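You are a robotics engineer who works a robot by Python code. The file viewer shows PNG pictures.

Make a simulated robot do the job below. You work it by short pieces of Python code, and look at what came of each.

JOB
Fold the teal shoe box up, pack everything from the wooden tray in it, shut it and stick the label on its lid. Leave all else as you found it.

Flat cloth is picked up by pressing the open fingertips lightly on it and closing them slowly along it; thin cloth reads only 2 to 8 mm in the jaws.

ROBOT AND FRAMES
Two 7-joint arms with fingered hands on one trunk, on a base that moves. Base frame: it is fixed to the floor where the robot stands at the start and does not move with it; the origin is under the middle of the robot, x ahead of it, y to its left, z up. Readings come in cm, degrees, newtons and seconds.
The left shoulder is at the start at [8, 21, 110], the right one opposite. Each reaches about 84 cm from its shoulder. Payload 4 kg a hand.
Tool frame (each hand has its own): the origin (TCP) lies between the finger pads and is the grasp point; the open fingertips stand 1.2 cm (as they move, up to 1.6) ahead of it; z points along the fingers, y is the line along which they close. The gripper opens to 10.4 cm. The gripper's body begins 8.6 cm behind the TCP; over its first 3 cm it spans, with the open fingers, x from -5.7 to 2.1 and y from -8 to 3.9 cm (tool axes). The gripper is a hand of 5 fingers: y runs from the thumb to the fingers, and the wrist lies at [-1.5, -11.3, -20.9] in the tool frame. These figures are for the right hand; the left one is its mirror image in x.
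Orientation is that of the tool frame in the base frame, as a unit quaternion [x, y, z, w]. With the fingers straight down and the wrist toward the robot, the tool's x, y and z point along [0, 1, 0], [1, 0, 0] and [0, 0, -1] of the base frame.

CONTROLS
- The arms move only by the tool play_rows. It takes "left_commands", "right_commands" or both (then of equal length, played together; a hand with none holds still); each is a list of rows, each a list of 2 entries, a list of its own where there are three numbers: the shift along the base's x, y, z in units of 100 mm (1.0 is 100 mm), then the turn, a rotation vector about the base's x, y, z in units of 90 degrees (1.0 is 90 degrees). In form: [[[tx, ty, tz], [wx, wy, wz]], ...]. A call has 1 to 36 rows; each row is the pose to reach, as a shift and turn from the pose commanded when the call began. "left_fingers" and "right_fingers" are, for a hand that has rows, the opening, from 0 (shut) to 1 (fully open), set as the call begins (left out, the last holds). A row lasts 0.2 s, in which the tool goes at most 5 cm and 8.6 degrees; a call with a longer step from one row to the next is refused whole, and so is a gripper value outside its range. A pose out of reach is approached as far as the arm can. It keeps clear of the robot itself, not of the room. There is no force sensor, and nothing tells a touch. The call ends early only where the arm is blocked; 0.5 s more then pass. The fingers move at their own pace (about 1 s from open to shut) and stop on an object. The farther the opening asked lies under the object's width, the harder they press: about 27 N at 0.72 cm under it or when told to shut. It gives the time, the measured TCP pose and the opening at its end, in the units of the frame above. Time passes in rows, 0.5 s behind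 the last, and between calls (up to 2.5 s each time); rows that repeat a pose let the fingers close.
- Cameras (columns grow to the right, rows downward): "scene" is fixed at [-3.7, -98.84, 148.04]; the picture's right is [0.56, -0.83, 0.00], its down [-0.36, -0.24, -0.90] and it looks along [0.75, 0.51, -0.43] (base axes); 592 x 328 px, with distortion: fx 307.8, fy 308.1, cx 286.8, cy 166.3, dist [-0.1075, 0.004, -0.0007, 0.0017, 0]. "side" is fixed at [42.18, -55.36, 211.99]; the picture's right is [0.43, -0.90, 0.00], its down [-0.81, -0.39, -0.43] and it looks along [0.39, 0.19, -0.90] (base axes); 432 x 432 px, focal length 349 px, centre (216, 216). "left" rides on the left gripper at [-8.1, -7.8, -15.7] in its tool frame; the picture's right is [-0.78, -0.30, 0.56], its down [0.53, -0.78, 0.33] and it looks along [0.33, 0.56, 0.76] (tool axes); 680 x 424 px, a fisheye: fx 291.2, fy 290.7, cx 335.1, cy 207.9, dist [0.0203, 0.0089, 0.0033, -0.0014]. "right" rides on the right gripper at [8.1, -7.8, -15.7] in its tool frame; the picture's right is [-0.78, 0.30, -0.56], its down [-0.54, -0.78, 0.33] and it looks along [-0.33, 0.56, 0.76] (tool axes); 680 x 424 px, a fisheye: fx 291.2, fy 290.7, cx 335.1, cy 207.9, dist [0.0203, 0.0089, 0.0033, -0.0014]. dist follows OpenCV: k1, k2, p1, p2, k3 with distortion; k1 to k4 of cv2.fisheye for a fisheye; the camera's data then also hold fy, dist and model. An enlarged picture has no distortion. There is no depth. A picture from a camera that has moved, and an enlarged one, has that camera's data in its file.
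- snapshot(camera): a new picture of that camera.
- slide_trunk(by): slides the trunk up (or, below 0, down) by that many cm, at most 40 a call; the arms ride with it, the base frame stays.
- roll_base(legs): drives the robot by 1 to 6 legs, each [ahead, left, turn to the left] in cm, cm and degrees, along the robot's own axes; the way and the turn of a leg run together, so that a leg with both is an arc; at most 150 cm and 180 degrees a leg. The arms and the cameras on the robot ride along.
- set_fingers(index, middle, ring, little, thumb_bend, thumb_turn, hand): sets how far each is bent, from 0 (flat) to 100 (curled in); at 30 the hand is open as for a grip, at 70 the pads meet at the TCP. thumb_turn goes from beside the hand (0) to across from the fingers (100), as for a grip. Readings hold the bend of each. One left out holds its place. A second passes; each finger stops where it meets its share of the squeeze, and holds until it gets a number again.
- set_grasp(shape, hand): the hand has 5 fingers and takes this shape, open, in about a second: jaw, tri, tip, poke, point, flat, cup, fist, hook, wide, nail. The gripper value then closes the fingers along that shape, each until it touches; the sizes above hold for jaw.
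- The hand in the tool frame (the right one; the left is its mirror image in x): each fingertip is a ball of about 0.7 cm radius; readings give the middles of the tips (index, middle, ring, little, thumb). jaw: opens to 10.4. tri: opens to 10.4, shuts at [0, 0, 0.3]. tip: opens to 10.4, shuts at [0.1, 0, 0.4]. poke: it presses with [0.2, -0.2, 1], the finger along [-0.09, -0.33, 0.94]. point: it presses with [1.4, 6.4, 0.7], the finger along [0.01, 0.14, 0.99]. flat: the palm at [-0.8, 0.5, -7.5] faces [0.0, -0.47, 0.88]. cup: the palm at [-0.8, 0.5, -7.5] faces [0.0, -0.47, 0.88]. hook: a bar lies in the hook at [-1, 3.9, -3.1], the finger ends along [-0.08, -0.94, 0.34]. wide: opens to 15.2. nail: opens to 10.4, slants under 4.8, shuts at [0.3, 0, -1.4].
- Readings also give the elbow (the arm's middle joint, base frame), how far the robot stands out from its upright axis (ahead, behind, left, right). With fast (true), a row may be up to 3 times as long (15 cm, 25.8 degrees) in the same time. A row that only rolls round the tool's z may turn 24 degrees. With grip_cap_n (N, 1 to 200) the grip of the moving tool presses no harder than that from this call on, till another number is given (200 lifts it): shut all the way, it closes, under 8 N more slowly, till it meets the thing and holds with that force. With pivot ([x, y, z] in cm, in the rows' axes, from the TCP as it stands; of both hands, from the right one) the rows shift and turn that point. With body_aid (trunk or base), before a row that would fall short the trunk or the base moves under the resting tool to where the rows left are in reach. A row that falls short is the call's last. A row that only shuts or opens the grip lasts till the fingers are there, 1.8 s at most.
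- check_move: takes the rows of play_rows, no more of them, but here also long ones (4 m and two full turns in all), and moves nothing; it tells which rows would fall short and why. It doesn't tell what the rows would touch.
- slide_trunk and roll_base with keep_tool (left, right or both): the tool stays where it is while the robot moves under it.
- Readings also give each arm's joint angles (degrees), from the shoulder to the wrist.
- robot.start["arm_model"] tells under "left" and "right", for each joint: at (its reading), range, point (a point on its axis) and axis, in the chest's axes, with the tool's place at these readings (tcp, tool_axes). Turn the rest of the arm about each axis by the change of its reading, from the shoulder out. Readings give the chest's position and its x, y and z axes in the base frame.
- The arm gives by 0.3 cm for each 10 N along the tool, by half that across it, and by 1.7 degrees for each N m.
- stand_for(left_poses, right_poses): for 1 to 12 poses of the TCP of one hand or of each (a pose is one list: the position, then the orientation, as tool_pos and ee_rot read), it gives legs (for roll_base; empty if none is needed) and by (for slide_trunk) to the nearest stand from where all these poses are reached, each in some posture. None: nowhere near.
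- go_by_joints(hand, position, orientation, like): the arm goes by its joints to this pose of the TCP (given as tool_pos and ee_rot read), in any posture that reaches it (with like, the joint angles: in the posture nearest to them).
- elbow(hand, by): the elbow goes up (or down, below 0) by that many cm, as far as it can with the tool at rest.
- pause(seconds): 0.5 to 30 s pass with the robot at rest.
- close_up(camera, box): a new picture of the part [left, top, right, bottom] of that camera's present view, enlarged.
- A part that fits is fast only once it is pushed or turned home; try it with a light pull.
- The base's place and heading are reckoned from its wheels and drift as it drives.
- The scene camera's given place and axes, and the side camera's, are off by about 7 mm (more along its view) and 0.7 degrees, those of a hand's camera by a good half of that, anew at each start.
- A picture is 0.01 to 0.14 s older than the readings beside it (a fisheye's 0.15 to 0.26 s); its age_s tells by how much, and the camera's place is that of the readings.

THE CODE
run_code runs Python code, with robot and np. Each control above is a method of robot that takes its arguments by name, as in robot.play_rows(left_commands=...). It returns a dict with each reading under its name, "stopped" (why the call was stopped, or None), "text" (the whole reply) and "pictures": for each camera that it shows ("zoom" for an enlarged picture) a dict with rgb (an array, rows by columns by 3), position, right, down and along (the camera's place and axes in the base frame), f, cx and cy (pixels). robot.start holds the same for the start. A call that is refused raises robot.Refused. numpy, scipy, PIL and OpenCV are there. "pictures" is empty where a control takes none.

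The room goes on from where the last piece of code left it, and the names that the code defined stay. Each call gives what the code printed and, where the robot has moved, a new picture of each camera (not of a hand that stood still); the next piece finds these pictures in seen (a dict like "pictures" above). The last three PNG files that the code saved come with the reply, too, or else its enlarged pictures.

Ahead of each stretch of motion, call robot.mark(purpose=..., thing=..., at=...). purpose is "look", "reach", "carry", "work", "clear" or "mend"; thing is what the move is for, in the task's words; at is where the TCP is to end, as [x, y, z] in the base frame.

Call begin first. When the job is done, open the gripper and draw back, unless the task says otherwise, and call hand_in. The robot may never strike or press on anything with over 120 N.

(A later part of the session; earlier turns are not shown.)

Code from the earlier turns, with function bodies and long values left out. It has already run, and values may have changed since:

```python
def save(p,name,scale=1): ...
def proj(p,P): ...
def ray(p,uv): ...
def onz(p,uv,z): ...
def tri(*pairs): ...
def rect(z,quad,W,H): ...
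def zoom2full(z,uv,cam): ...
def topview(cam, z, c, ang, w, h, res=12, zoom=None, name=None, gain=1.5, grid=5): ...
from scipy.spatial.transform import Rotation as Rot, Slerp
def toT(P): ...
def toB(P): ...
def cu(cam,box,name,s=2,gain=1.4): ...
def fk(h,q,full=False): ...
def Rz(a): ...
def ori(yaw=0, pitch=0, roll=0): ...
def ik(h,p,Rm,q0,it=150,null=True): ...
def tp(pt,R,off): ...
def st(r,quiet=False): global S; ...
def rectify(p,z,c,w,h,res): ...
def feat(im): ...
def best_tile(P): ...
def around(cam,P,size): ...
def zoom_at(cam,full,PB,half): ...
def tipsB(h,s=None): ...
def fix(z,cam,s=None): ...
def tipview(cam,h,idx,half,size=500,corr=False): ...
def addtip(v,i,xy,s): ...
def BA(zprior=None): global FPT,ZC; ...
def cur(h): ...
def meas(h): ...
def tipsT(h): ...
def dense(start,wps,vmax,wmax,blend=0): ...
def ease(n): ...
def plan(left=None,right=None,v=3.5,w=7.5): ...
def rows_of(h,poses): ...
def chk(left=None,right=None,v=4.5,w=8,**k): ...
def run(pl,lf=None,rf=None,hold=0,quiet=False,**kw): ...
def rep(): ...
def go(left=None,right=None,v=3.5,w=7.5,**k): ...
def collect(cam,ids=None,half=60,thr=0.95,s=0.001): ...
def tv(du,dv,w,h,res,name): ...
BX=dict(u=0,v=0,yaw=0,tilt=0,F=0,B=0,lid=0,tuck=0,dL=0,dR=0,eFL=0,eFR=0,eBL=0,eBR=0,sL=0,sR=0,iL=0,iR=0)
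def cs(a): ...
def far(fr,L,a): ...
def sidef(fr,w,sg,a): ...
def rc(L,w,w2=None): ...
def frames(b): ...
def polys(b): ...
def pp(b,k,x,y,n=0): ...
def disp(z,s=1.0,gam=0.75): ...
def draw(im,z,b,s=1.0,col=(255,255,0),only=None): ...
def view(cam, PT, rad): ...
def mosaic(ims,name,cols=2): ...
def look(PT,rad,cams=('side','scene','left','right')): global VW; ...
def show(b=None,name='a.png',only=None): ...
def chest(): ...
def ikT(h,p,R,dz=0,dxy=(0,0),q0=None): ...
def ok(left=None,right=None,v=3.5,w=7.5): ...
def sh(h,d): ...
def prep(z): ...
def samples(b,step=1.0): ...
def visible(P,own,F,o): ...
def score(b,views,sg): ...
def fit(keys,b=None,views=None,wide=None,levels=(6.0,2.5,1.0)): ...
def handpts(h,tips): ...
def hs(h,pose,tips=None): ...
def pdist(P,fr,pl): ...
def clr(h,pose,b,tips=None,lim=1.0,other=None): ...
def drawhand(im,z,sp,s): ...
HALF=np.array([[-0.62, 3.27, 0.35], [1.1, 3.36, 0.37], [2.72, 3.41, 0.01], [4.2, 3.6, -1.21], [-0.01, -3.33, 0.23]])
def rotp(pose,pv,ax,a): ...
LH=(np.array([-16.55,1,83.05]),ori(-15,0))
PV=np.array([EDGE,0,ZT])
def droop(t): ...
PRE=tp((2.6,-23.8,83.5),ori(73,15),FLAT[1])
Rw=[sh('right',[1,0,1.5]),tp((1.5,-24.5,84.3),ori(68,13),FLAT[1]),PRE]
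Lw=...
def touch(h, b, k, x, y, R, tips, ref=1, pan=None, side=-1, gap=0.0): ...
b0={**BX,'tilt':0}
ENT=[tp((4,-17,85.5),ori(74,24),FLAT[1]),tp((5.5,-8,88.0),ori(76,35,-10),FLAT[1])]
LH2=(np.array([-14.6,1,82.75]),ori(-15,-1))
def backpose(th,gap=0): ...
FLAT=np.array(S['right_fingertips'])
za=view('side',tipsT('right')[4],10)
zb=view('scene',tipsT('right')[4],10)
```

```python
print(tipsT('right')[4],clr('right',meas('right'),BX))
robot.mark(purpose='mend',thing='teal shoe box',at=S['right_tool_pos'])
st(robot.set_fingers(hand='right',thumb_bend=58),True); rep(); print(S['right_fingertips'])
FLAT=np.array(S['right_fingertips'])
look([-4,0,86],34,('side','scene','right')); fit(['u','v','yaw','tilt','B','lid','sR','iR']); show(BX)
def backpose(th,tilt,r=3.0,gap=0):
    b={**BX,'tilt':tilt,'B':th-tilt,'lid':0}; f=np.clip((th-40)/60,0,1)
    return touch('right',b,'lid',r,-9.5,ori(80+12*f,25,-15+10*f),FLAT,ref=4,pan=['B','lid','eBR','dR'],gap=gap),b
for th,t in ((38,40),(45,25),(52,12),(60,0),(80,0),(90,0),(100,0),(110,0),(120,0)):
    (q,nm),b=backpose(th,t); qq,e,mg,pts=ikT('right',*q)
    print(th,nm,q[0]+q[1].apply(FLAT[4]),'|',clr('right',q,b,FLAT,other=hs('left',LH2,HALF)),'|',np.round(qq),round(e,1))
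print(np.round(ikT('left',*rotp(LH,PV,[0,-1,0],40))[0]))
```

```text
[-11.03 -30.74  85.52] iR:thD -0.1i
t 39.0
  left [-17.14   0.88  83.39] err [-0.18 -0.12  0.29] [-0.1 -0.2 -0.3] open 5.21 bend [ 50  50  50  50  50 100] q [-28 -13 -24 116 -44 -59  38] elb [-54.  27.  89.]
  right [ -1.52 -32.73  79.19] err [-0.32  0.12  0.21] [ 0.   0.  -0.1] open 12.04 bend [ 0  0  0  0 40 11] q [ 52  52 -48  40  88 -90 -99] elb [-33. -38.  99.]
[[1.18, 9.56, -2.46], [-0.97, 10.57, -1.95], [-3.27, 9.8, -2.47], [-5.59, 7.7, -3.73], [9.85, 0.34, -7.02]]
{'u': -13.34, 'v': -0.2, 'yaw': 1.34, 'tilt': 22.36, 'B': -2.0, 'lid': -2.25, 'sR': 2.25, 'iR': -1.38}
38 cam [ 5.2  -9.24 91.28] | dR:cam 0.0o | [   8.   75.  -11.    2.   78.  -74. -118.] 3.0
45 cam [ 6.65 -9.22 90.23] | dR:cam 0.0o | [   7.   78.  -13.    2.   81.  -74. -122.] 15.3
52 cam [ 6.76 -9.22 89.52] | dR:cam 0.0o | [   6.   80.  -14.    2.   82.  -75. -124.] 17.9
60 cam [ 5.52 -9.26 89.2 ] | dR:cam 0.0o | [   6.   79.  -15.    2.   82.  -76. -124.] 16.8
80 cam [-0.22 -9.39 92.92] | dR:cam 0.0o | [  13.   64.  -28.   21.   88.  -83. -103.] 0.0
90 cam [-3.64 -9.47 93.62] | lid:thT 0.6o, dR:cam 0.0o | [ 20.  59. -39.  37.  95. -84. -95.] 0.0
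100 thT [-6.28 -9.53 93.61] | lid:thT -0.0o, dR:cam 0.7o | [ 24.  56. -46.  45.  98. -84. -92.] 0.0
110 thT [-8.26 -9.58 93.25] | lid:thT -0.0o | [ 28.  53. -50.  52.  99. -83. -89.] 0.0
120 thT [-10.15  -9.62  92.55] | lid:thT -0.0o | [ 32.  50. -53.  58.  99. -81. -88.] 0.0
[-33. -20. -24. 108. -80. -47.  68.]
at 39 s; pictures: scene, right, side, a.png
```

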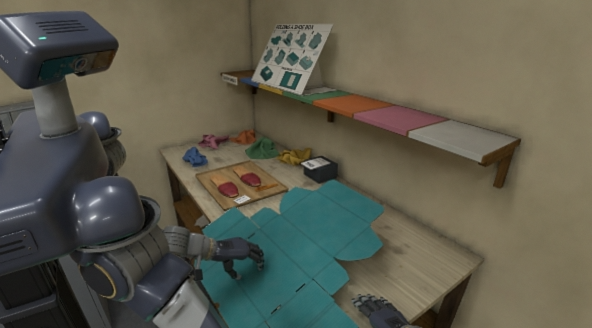

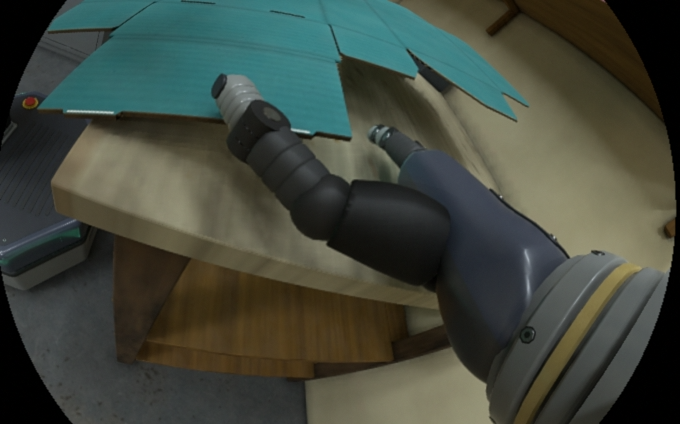

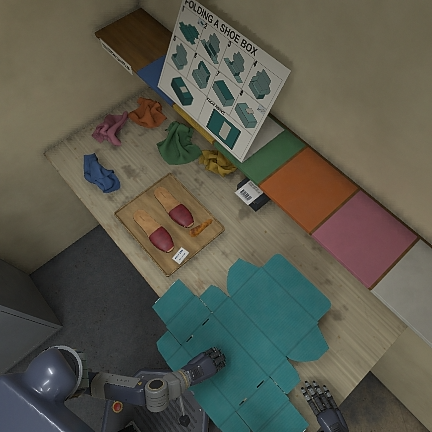

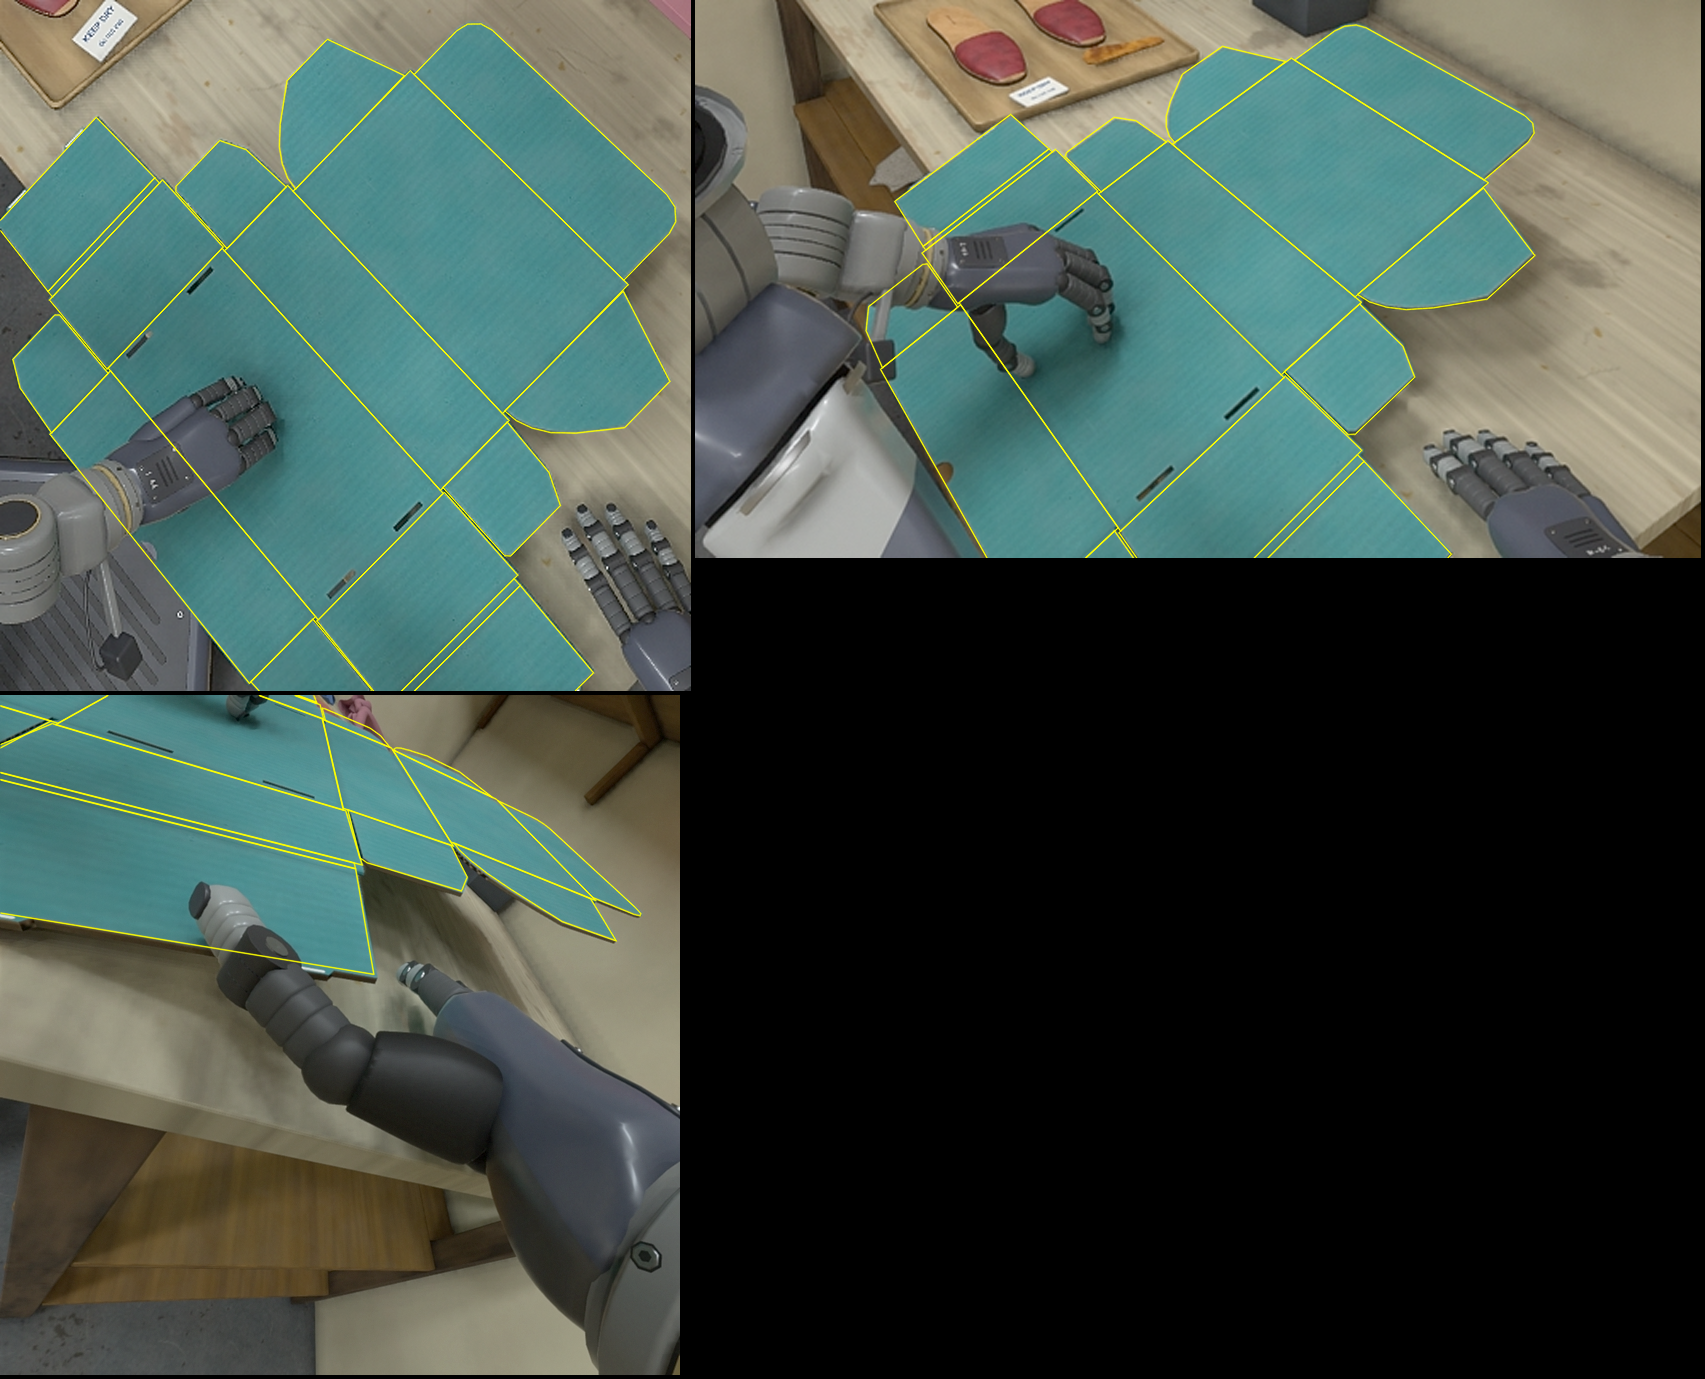

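```python
BX.update(sR=0,iR=0,lid=-1)
FLAT0=np.array([[1.18,9.56,-2.46],[-0.97,10.57,-1.95],[-3.27,9.8,-2.47],[-5.59,7.7,-3.73],[3.99,5.55,-4.7]])
def trace(h,wps,b,tips=None,lim=0.8,n=None,other=None):
    pl=plan(**{h:wps},v=2.0,w=5)[h]
    for i,q in enumerate(pl):
        bb=b(i/(len(pl)-1)) if callable(b) else b
        s=clr(h,q,bb,tips,lim,other)
        if s: print('  ',i,'/',len(pl),s)
MID=tp((13,-23,88.5),ori(60,14),FLAT0[1])
Rw=[sh('right',[1.5,-0.5,2.5]),MID]
trace('right',Rw,BX); print(MID[0]+MID[1].apply(FLAT[4]),MID[0]+MID[1].apply(FLAT0[4]),clr('right',MID,BX,FLAT0,3)); print(ok(right=Rw))
def backpose(th,tilt,r=6.0,gap=0,lid=0):
    b={**BX,'tilt':tilt,'B':th-tilt,'lid':lid}; f=np.clip((th-40)/55,0,1)
    return touch('right',b,'lid',r,-9.5,ori(76+19*f,30-5*f,-25+15*f),FLAT0,ref=4,pan=['B','lid'],gap=gap),b
for th,t in ((38,40),(45,25),(52,12),(60,0),(80,0),(90,0),(100,0),(110,0),(120,0)):
    (q,nm),b=backpose(th,t); qq,e,mg,pts=ikT('right',*q)
    print(th,nm,q[0]+q[1].apply(FLAT0[4]),'|',clr('right',q,b,FLAT0,other=hs('left',LH2,HALF)),'|',np.round(qq),round(e,1))
```

```text
0 / 7 iR:thD 0.8i
[ -1.95 -27.25  90.94] [  5.94 -25.31  89.95] 
True
38 indP [ 4.34 -9.26 97.25] | lid:indP -0.0o, dR:palm -1.9o | [ 32.  50. -36.  56.  92. -73. -99.] 0.0
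45 thD [ 4.9  -9.26 96.22] | lid:thD 0.0o, dR:palm -1.9o | [  29.   52.  -34.   50.   92.  -75. -102.] 0.0
52 thD [ 4.45 -9.28 95.13] | lid:thD 0.0o, dR:palm -1.6o | [  28.   53.  -34.   47.   93.  -77. -104.] 0.0
60 thD [ 3.05 -9.31 94.09] | lid:thD 0.0o, dR:palm -0.9o | [  29.   53.  -37.   46.   94.  -79. -104.] 0.0
80 thD [-1.76 -9.43 96.23] | lid:thD -0.0o, dR:thB 0.2o | [ 36.  55. -49.  55. 101. -84. -96.] 0.0
90 thT [-4.27 -9.48 96.62] | lid:thT -0.0o, dR:thD 0.5o | [ 39.  55. -54.  58. 104. -86. -94.] 0.0
100 thT [-6.8  -9.54 96.56] | lid:thT 0.0o, dR:thD 0.6o | [ 43.  54. -59.  64. 106. -86. -91.] 0.0
110 thT [-9.28 -9.6  96.07] | lid:thT -0.0o, dR:thD 0.6o | [ 49.  52. -63.  71. 106. -85. -90.] 0.0
120 thT [-11.64  -9.66  95.15] | lid:thT -0.0o, dR:thD 0.6o | [ 54.  49. -66.  76. 105. -84. -89.] 0.0
at 39 s; pictures: scene, side
```

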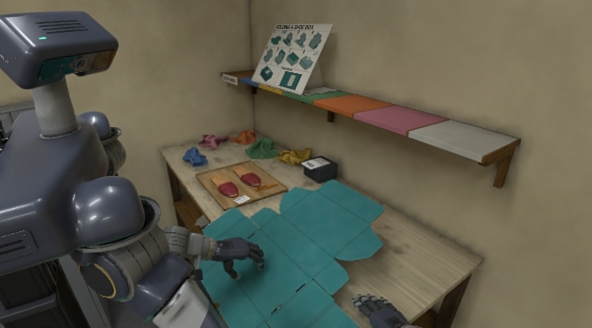

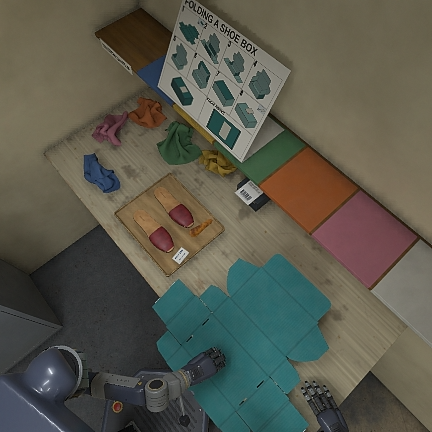

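```python
robot.mark(purpose='reach',thing='teal shoe box',at=toB(MID[0]).tolist())
go(right=Rw,v=3,quiet=True)
st(robot.set_grasp(shape='flat',hand='right'),True)
def backpose(th,tilt,r=6.0,gap=0,lid=0):
    b={**BX,'tilt':tilt,'B':th-tilt,'lid':lid}; f=np.clip((th-40)/55,0,1)
    return touch('right',b,'lid',r,-9.5,ori(84+11*f,36-11*f,-25+15*f),FLAT0,ref=4,pan=['B','lid'],gap=gap),b
Q1=backpose(38,40,gap=1.6)[0][0]
Lw=[rotp(LH,PV,[0,-1,0],t) for t in (28,34,40)]
Rw=[tp((12,-16,90.5),ori(72,25,-12),FLAT0[1]),Q1]
trace('right',Rw,lambda s:{**BX,'tilt':22+18*s},FLAT0)
if ok(Lw,Rw,v=2.5,w=5):
    robot.mark(purpose='work',thing='teal shoe box',at=toB(Q1[0]).tolist())
    go(Lw,Rw,v=2.5,w=5); print(S['right_fingertips'])
    BX['tilt']=40; look([-4,0,92],34); fit(['u','v','yaw','tilt','B','lid','dR']); show(BX)
```

```text
7 / 14 dR:palm 0.7o
   8 / 14 dR:palm 0.3o
   9 / 14 dR:palm 0.0o
   10 / 14 dR:palm -0.1o
   11 / 14 dR:palm -0.2o
   12 / 14 dR:palm 0.1o
   13 / 14 dR:palm 0.6o
t 45.2
  left [-17.54   0.86  83.25] err [-0.25 -0.14  0.23] [ 0.  -0.  -0.3] open 5.24 bend [ 50  50  50  50  51 100] q [-31 -21 -25 109 -80 -46  67] elb [-57.  30.  91.]
  right [ 11.36 -11.58  91.39] err [-0.2   0.07 -0.08] [ 0.   0.3 -0.1] open 0.0 bend [ 0  0  0  0 71  0] q [  25   59  -35   34  104  -82 -116] elb [-24. -31. 101.]
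[[1.18, 9.56, -2.46], [-0.97, 10.57, -1.95], [-3.27, 9.8, -2.47], [-5.59, 7.7, -3.73], [4.16, 5.55, -4.7]]
{'u': -13.29, 'v': -0.06, 'yaw': 1.43, 'tilt': 40.35, 'B': 2.38, 'lid': -7.5, 'dR': -0.25}
at 45 s; pictures: scene, right, left, side, a.png
```

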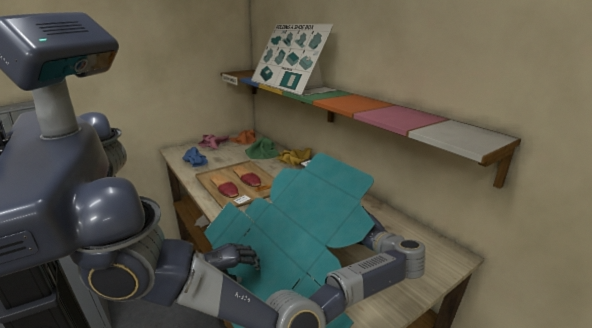

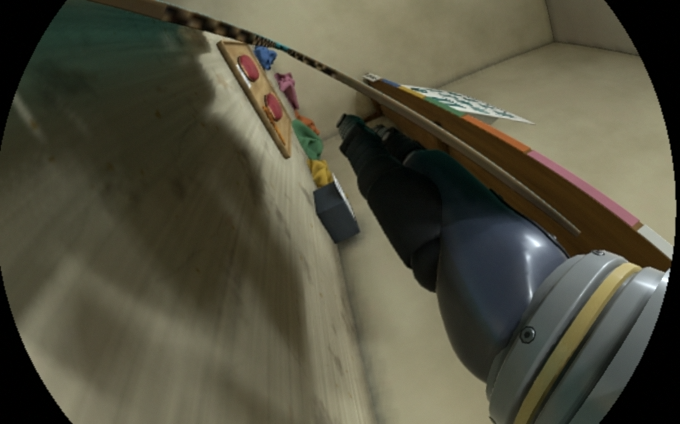

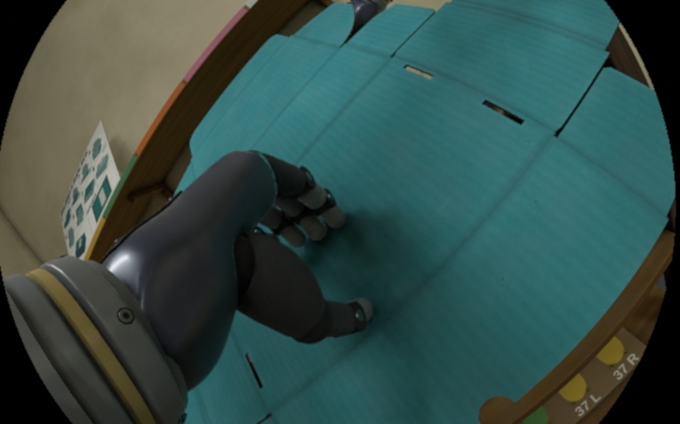

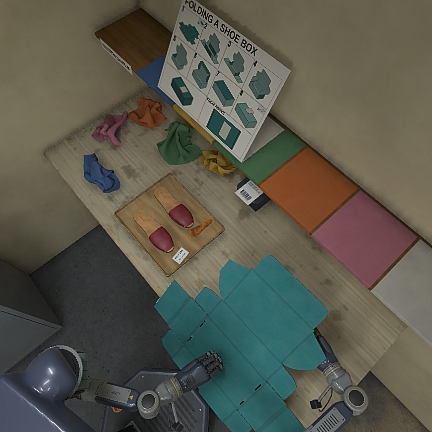

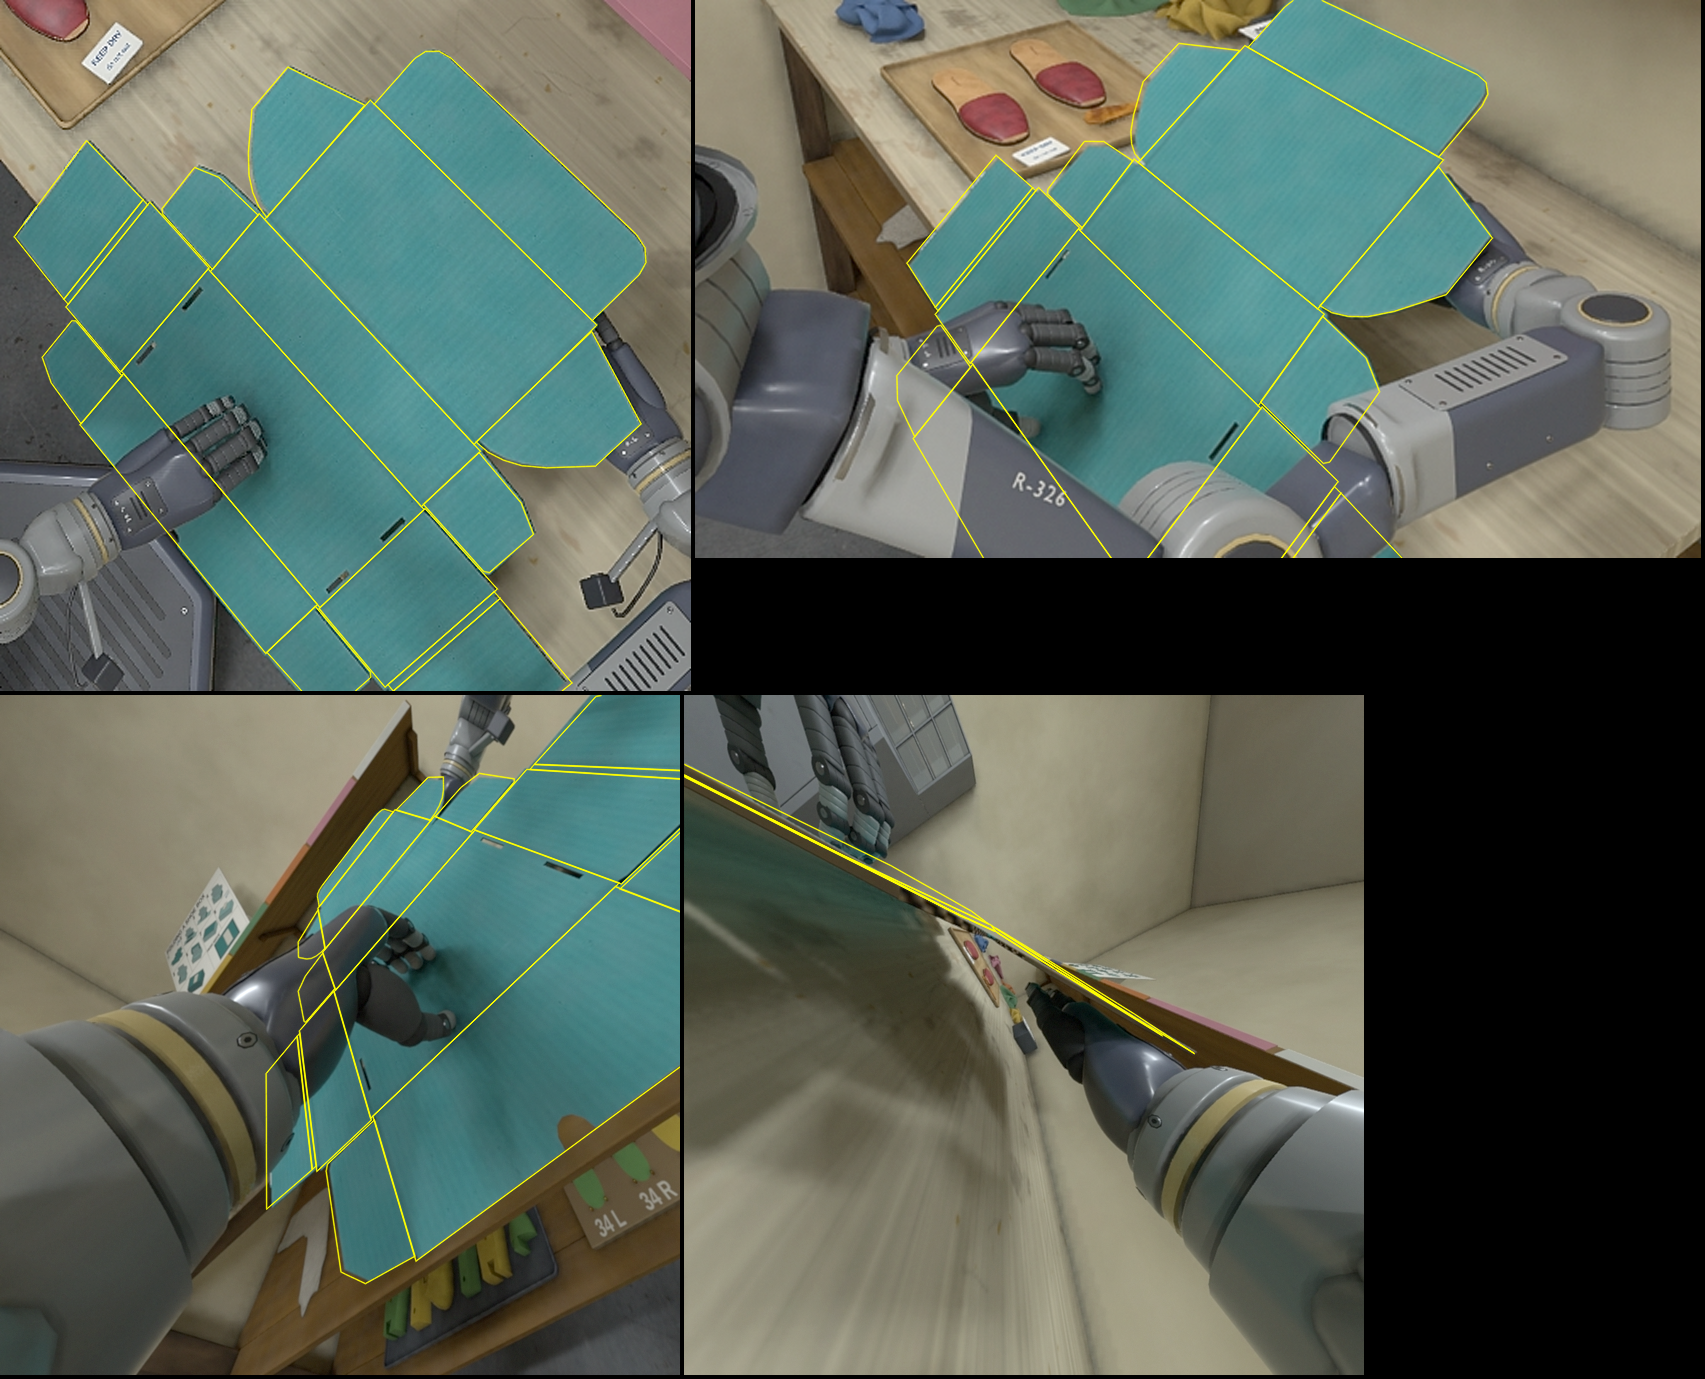

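```python
BX.update(B=-2,lid=-1,dR=0)
def sync(fl=None,fr=None,n=12):
    s=ease(n)[0]; pl={}
    if fl: pl['left']=[fl(x) for x in s]
    if fr: pl['right']=[fr(x) for x in s]
    return pl
def okp(pl):
    n=len(next(iter(pl.values()))); idx=sorted(set(np.linspace(0,n-1,min(n,36)).round().astype(int)))
    r=robot.check_move(**{h+'_commands':rows_of(h,[p[i] for i in idx]) for h,p in pl.items()}); g='every row is in reach' in r['text']
    for h,p in pl.items():
        q=[cur(h)]+p; dm=max(np.linalg.norm(a[0]-b[0]) for a,b in zip(q,q[1:])); am=max(np.degrees((a[1]*b[1].inv()).magnitude()) for a,b in zip(q,q[1:]))
        if dm>4.95 or am>8.55: print(h,'step too long',dm,am); g=False
    if not g: print(r['text'])
    return g
def mix(a,b,s): return (a[0]*(1-s)+b[0]*s,Slerp([0,1],Rot.from_quat([a[1].as_quat(),b[1].as_quat()]))(float(np.clip(s,0,1))))
LH2=(np.array([-14.9,1,82.85]),ori(-15,-1))
fl=lambda s: rotp(mix(LH,LH2,np.clip((s-0.25)/0.6,0,1)),PV,[0,-1,0],40*(1-s))
fr=lambda s: backpose(38+27*s,40*(1-s),gap=1.6*max(0,1-s/0.15))[0][0]
pl=sync(fl,fr,16)
if okp(pl):
    robot.mark(purpose='work',thing='teal shoe box',at=toB(pl['right'][-1][0]).tolist())
    run(pl); print(tipsT('left'),S['right_fingertips'])
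    BX.update(tilt=0,B=60,lid=3); look([-8,0,92],34); fit(['u','v','yaw','tilt','B','lid','dR'],wide={'B':(30,75),'lid':(-10,30),'dR':(-10,40)}); show(BX)
```

```text
t 49.0
  left [-15.04   0.83  83.6 ] err [-0.14 -0.17  0.75] [-0.4 -1.  -0. ] open 5.28 bend [ 50  50  50  50  49 100] q [-22   8 -19 112 -13 -85  23] elb [-44.  22.  88.]
  right [  7.62 -11.58  89.43] err [-0.1   0.05 -0.13] [-0.1 -0.2 -0.2] open 0.0 bend [ 0  0  0  0 70  0] q [  27   56  -38   41  100  -85 -108] elb [-25. -31. 100.]
[[-12.07  -0.64  83.24]
 [-11.6    1.01  83.21]
 [-11.04   2.54  83.54]
 [-10.47   3.97  84.8 ]
 [-18.5    1.76  83.32]] [[1.18, 9.56, -2.46], [-0.97, 10.57, -1.95], [-3.27, 9.8, -2.47], [-5.59, 7.7, -3.73], [4.21, 5.69, -4.77]]
{'u': -14.42, 'v': 0.49, 'yaw': -3.12, 'tilt': -0.66, 'B': 60.0, 'lid': 4.0, 'dR': 0.75}
at 49 s; pictures: scene, right, left, side, a.png
```

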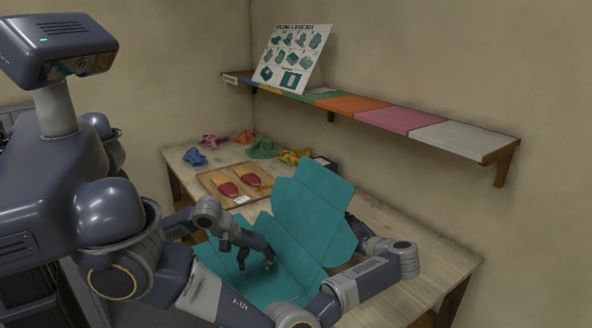

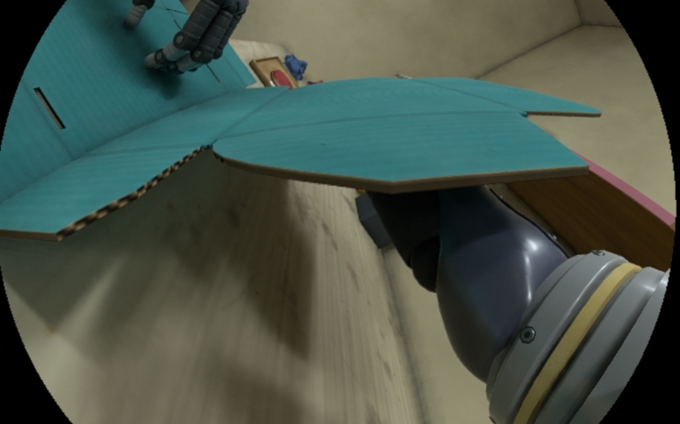

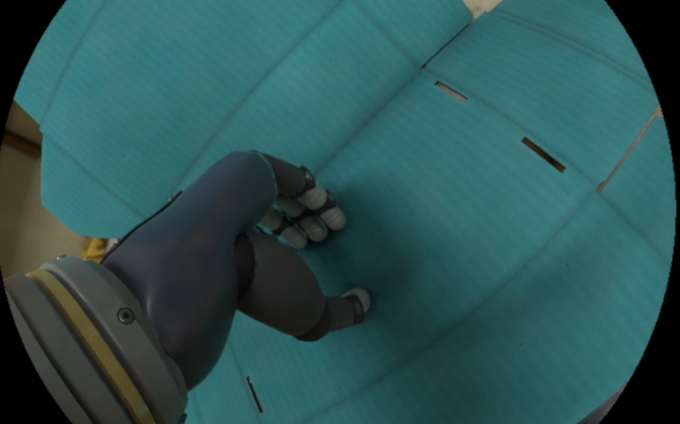

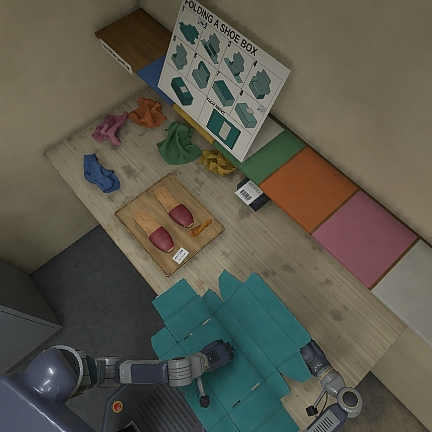

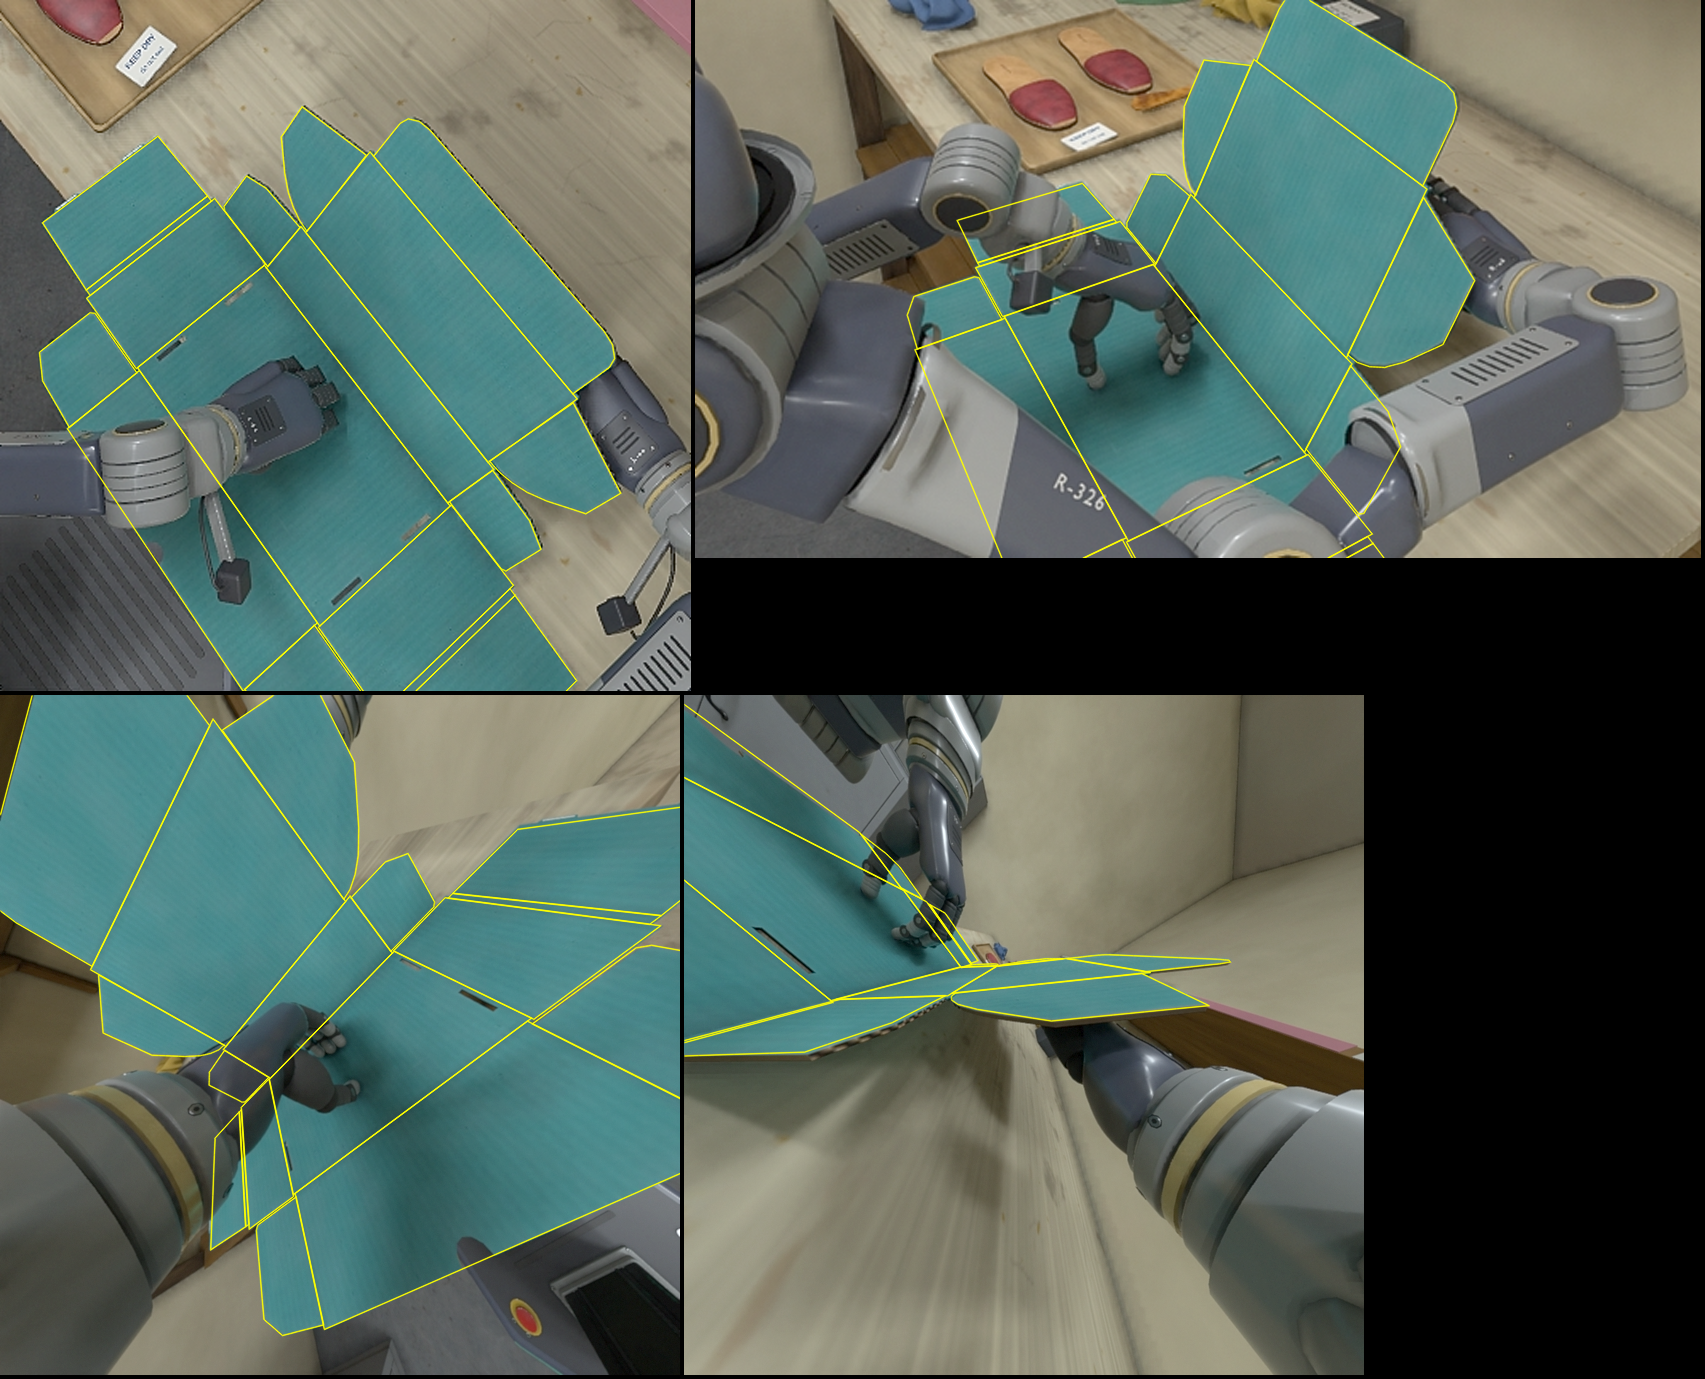

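```python
BX['tilt']=0
def backpose(B,r=6.0,gap=0,lid=4):
    b={**BX,'B':B,'lid':lid,'dR':0}; f=np.clip((B+4-40)/55,0,1)
    return touch('right',b,'lid',r,-9.5,ori(84+9*f,36-11*f,-25+15*f),FLAT0,ref=4,pan=['B','lid'],gap=gap),b
for B in (60,80,100,110,115): 
    (q,nm),b=backpose(B); print(B,nm,q[0],clr('right',q,b,FLAT0),'| L',clr('left',meas('left'),b))
Rw=[backpose(B)[0][0] for B in (68,76,84,92,100)]
if ok(right=Rw):
    robot.mark(purpose='work',thing='teal shoe box',at=toB(Rw[-1][0]).tolist())
    go(right=Rw,v=1.5)
    BX.update(B=100); look([-8,0,95],30,('side','left','right')); fit(['u','v','yaw','B','lid','dR'],wide={'B':(85,105),'lid':(-5,20)})
    Bmax=dict(BX)
    go(right=[backpose(B)[0][0] for B in (90,80,70)],v=2.0,quiet=True)
    look([-8,0,95],30); fit(['u','v','yaw','B','lid','dR'],wide={'B':(55,105),'lid':(-5,20)}); show(BX)
```

```text
60 thT [  6.55 -12.37  89.18] lid:thT -0.0o, dR:thD 0.5o | L base:thT 0.2i, table:midT 0.5
80 thT [  1.45 -12.26  90.71] lid:thT 0.0o, dR:thD 0.6o | L base:thT 0.2i, table:midT 0.5
100 thT [ -3.82 -12.09  90.73] lid:thT -0.0o, dR:thD 0.8o | L base:thT 0.2i, B:ringP 0.8i, table:midT 0.5
110 thT [ -6.29 -11.95  90.16] lid:thT 0.0o, dR:thD 0.7o | L base:thT 0.2i, B:ringP -0.2i, lid:ringP 0.5i, table:midT 0.5
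115 thT [ -7.48 -11.89  89.72] lid:thT -0.0o, dR:thD 0.7o | L base:thT 0.2i, B:ringP -0.6i, lid:midP -0.3i, table:midT 0.5
t 51.5
  left [-14.78   0.85  83.36] err [ 0.12 -0.15  0.51] [-0.3 -1.1 -0. ] open 5.11 bend [ 51  51  50  50  50 100] q [-22   8 -19 112 -13 -85  23] elb [-44.  22.  88.]
  right [ -4.05 -12.09  90.6 ] err [-0.23 -0.   -0.13] [-0.1  0.3 -0.1] open 0.0 bend [ 0  0  0  0 70  0] q [ 43  44 -46  74  93 -92 -85] elb [-32. -34.  95.]
{'u': -14.36, 'v': 0.61, 'yaw': -3.16, 'B': 101.62, 'lid': 5.38, 'dR': 1.38}
{'u': -14.57, 'v': 0.51, 'yaw': -3.16, 'B': 69.0, 'lid': 4.5, 'dR': 2.0}
at 54 s; pictures: scene, right, side, a.png
```

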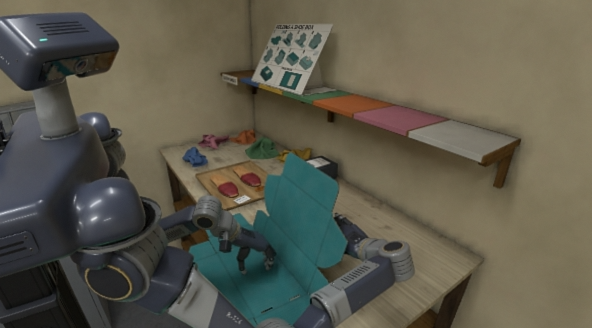

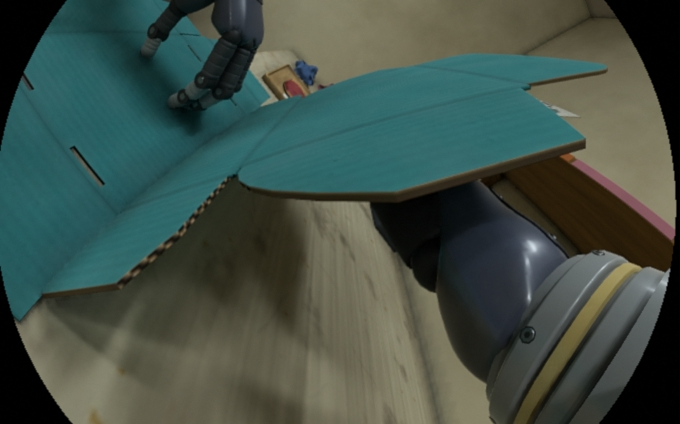

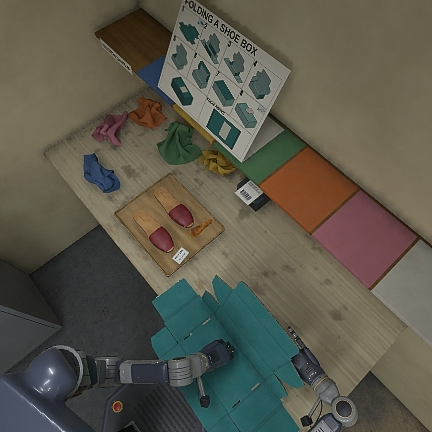

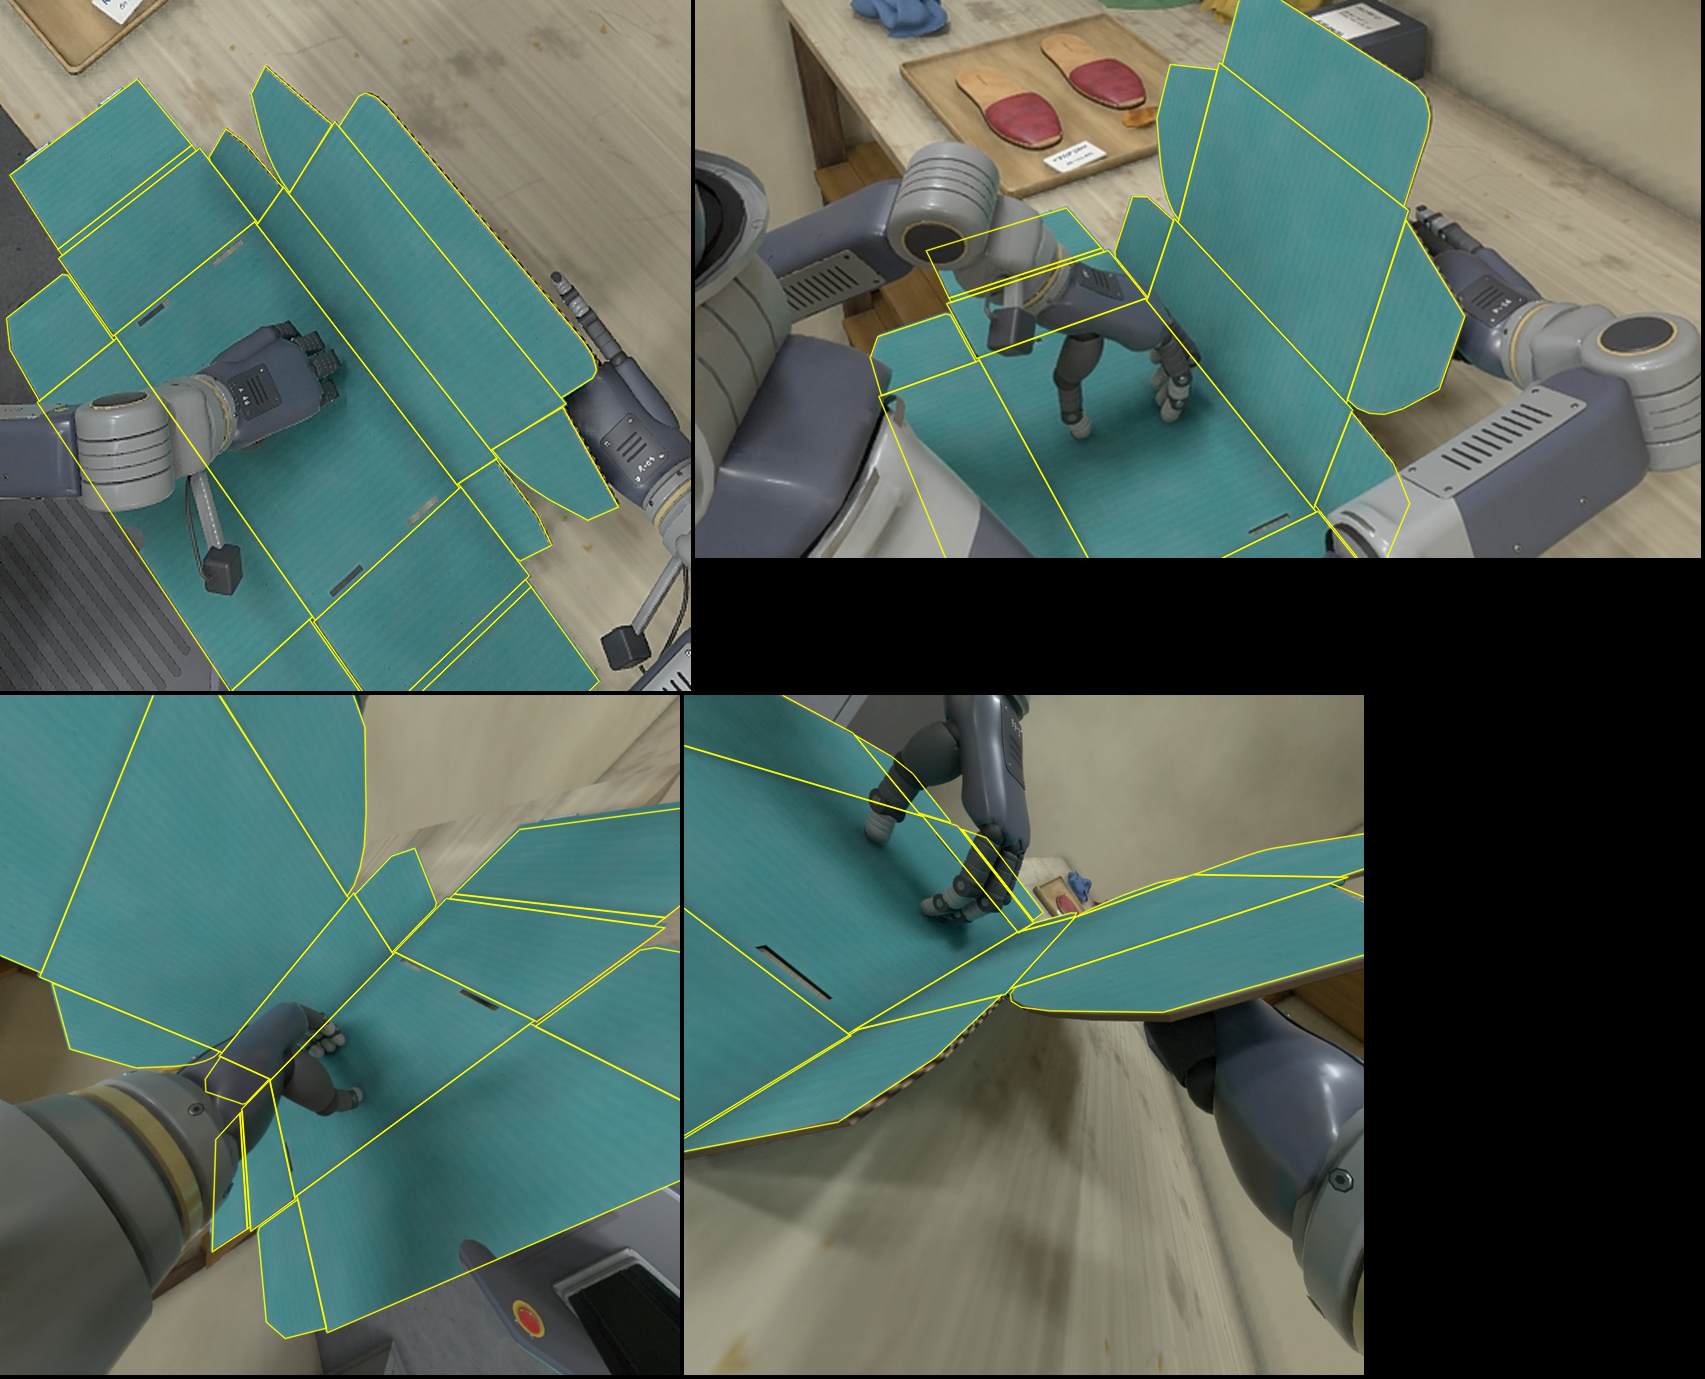

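```python
print(clr('right',meas('right'),BX,lim=2))
Rw=[backpose(B)[0][0] for B in (60,50)]
if ok(right=Rw):
    go(right=Rw,v=2.0)
    look([-8,0,95],30); fit(['u','v','yaw','B','lid','dR'],wide={'B':(40,75),'lid':(-8,20)}); show(BX)
    print(clr('right',meas('right'),BX,lim=4))
```

```text
lid:thT 0.1o, dR:thD 0.7o
t 55.1
  left [-14.74   0.82  83.39] err [ 0.16 -0.18  0.54] [-0.3 -1.  -0.3] open 5.22 bend [ 51  49  50  50  50 100] q [-22   8 -19 112 -13 -85  23] elb [-44.  22.  88.]
  right [  8.37 -12.35  87.9 ] err [-0.26  0.07  0.03] [ 0.   0.3 -0.2] open 0.0 bend [ 0  0  0  0 71  0] q [  28   54  -38   38  102  -83 -114] elb [-26. -31.  99.]
{'u': -14.51, 'v': 0.6, 'yaw': -3.25, 'B': 49.5, 'lid': 5.0, 'dR': 2.5}
lid:thT -0.2o, tuck:ringP 3.8o, dR:thD 0.3o
at 55 s; pictures: scene, right, side, a.png
```

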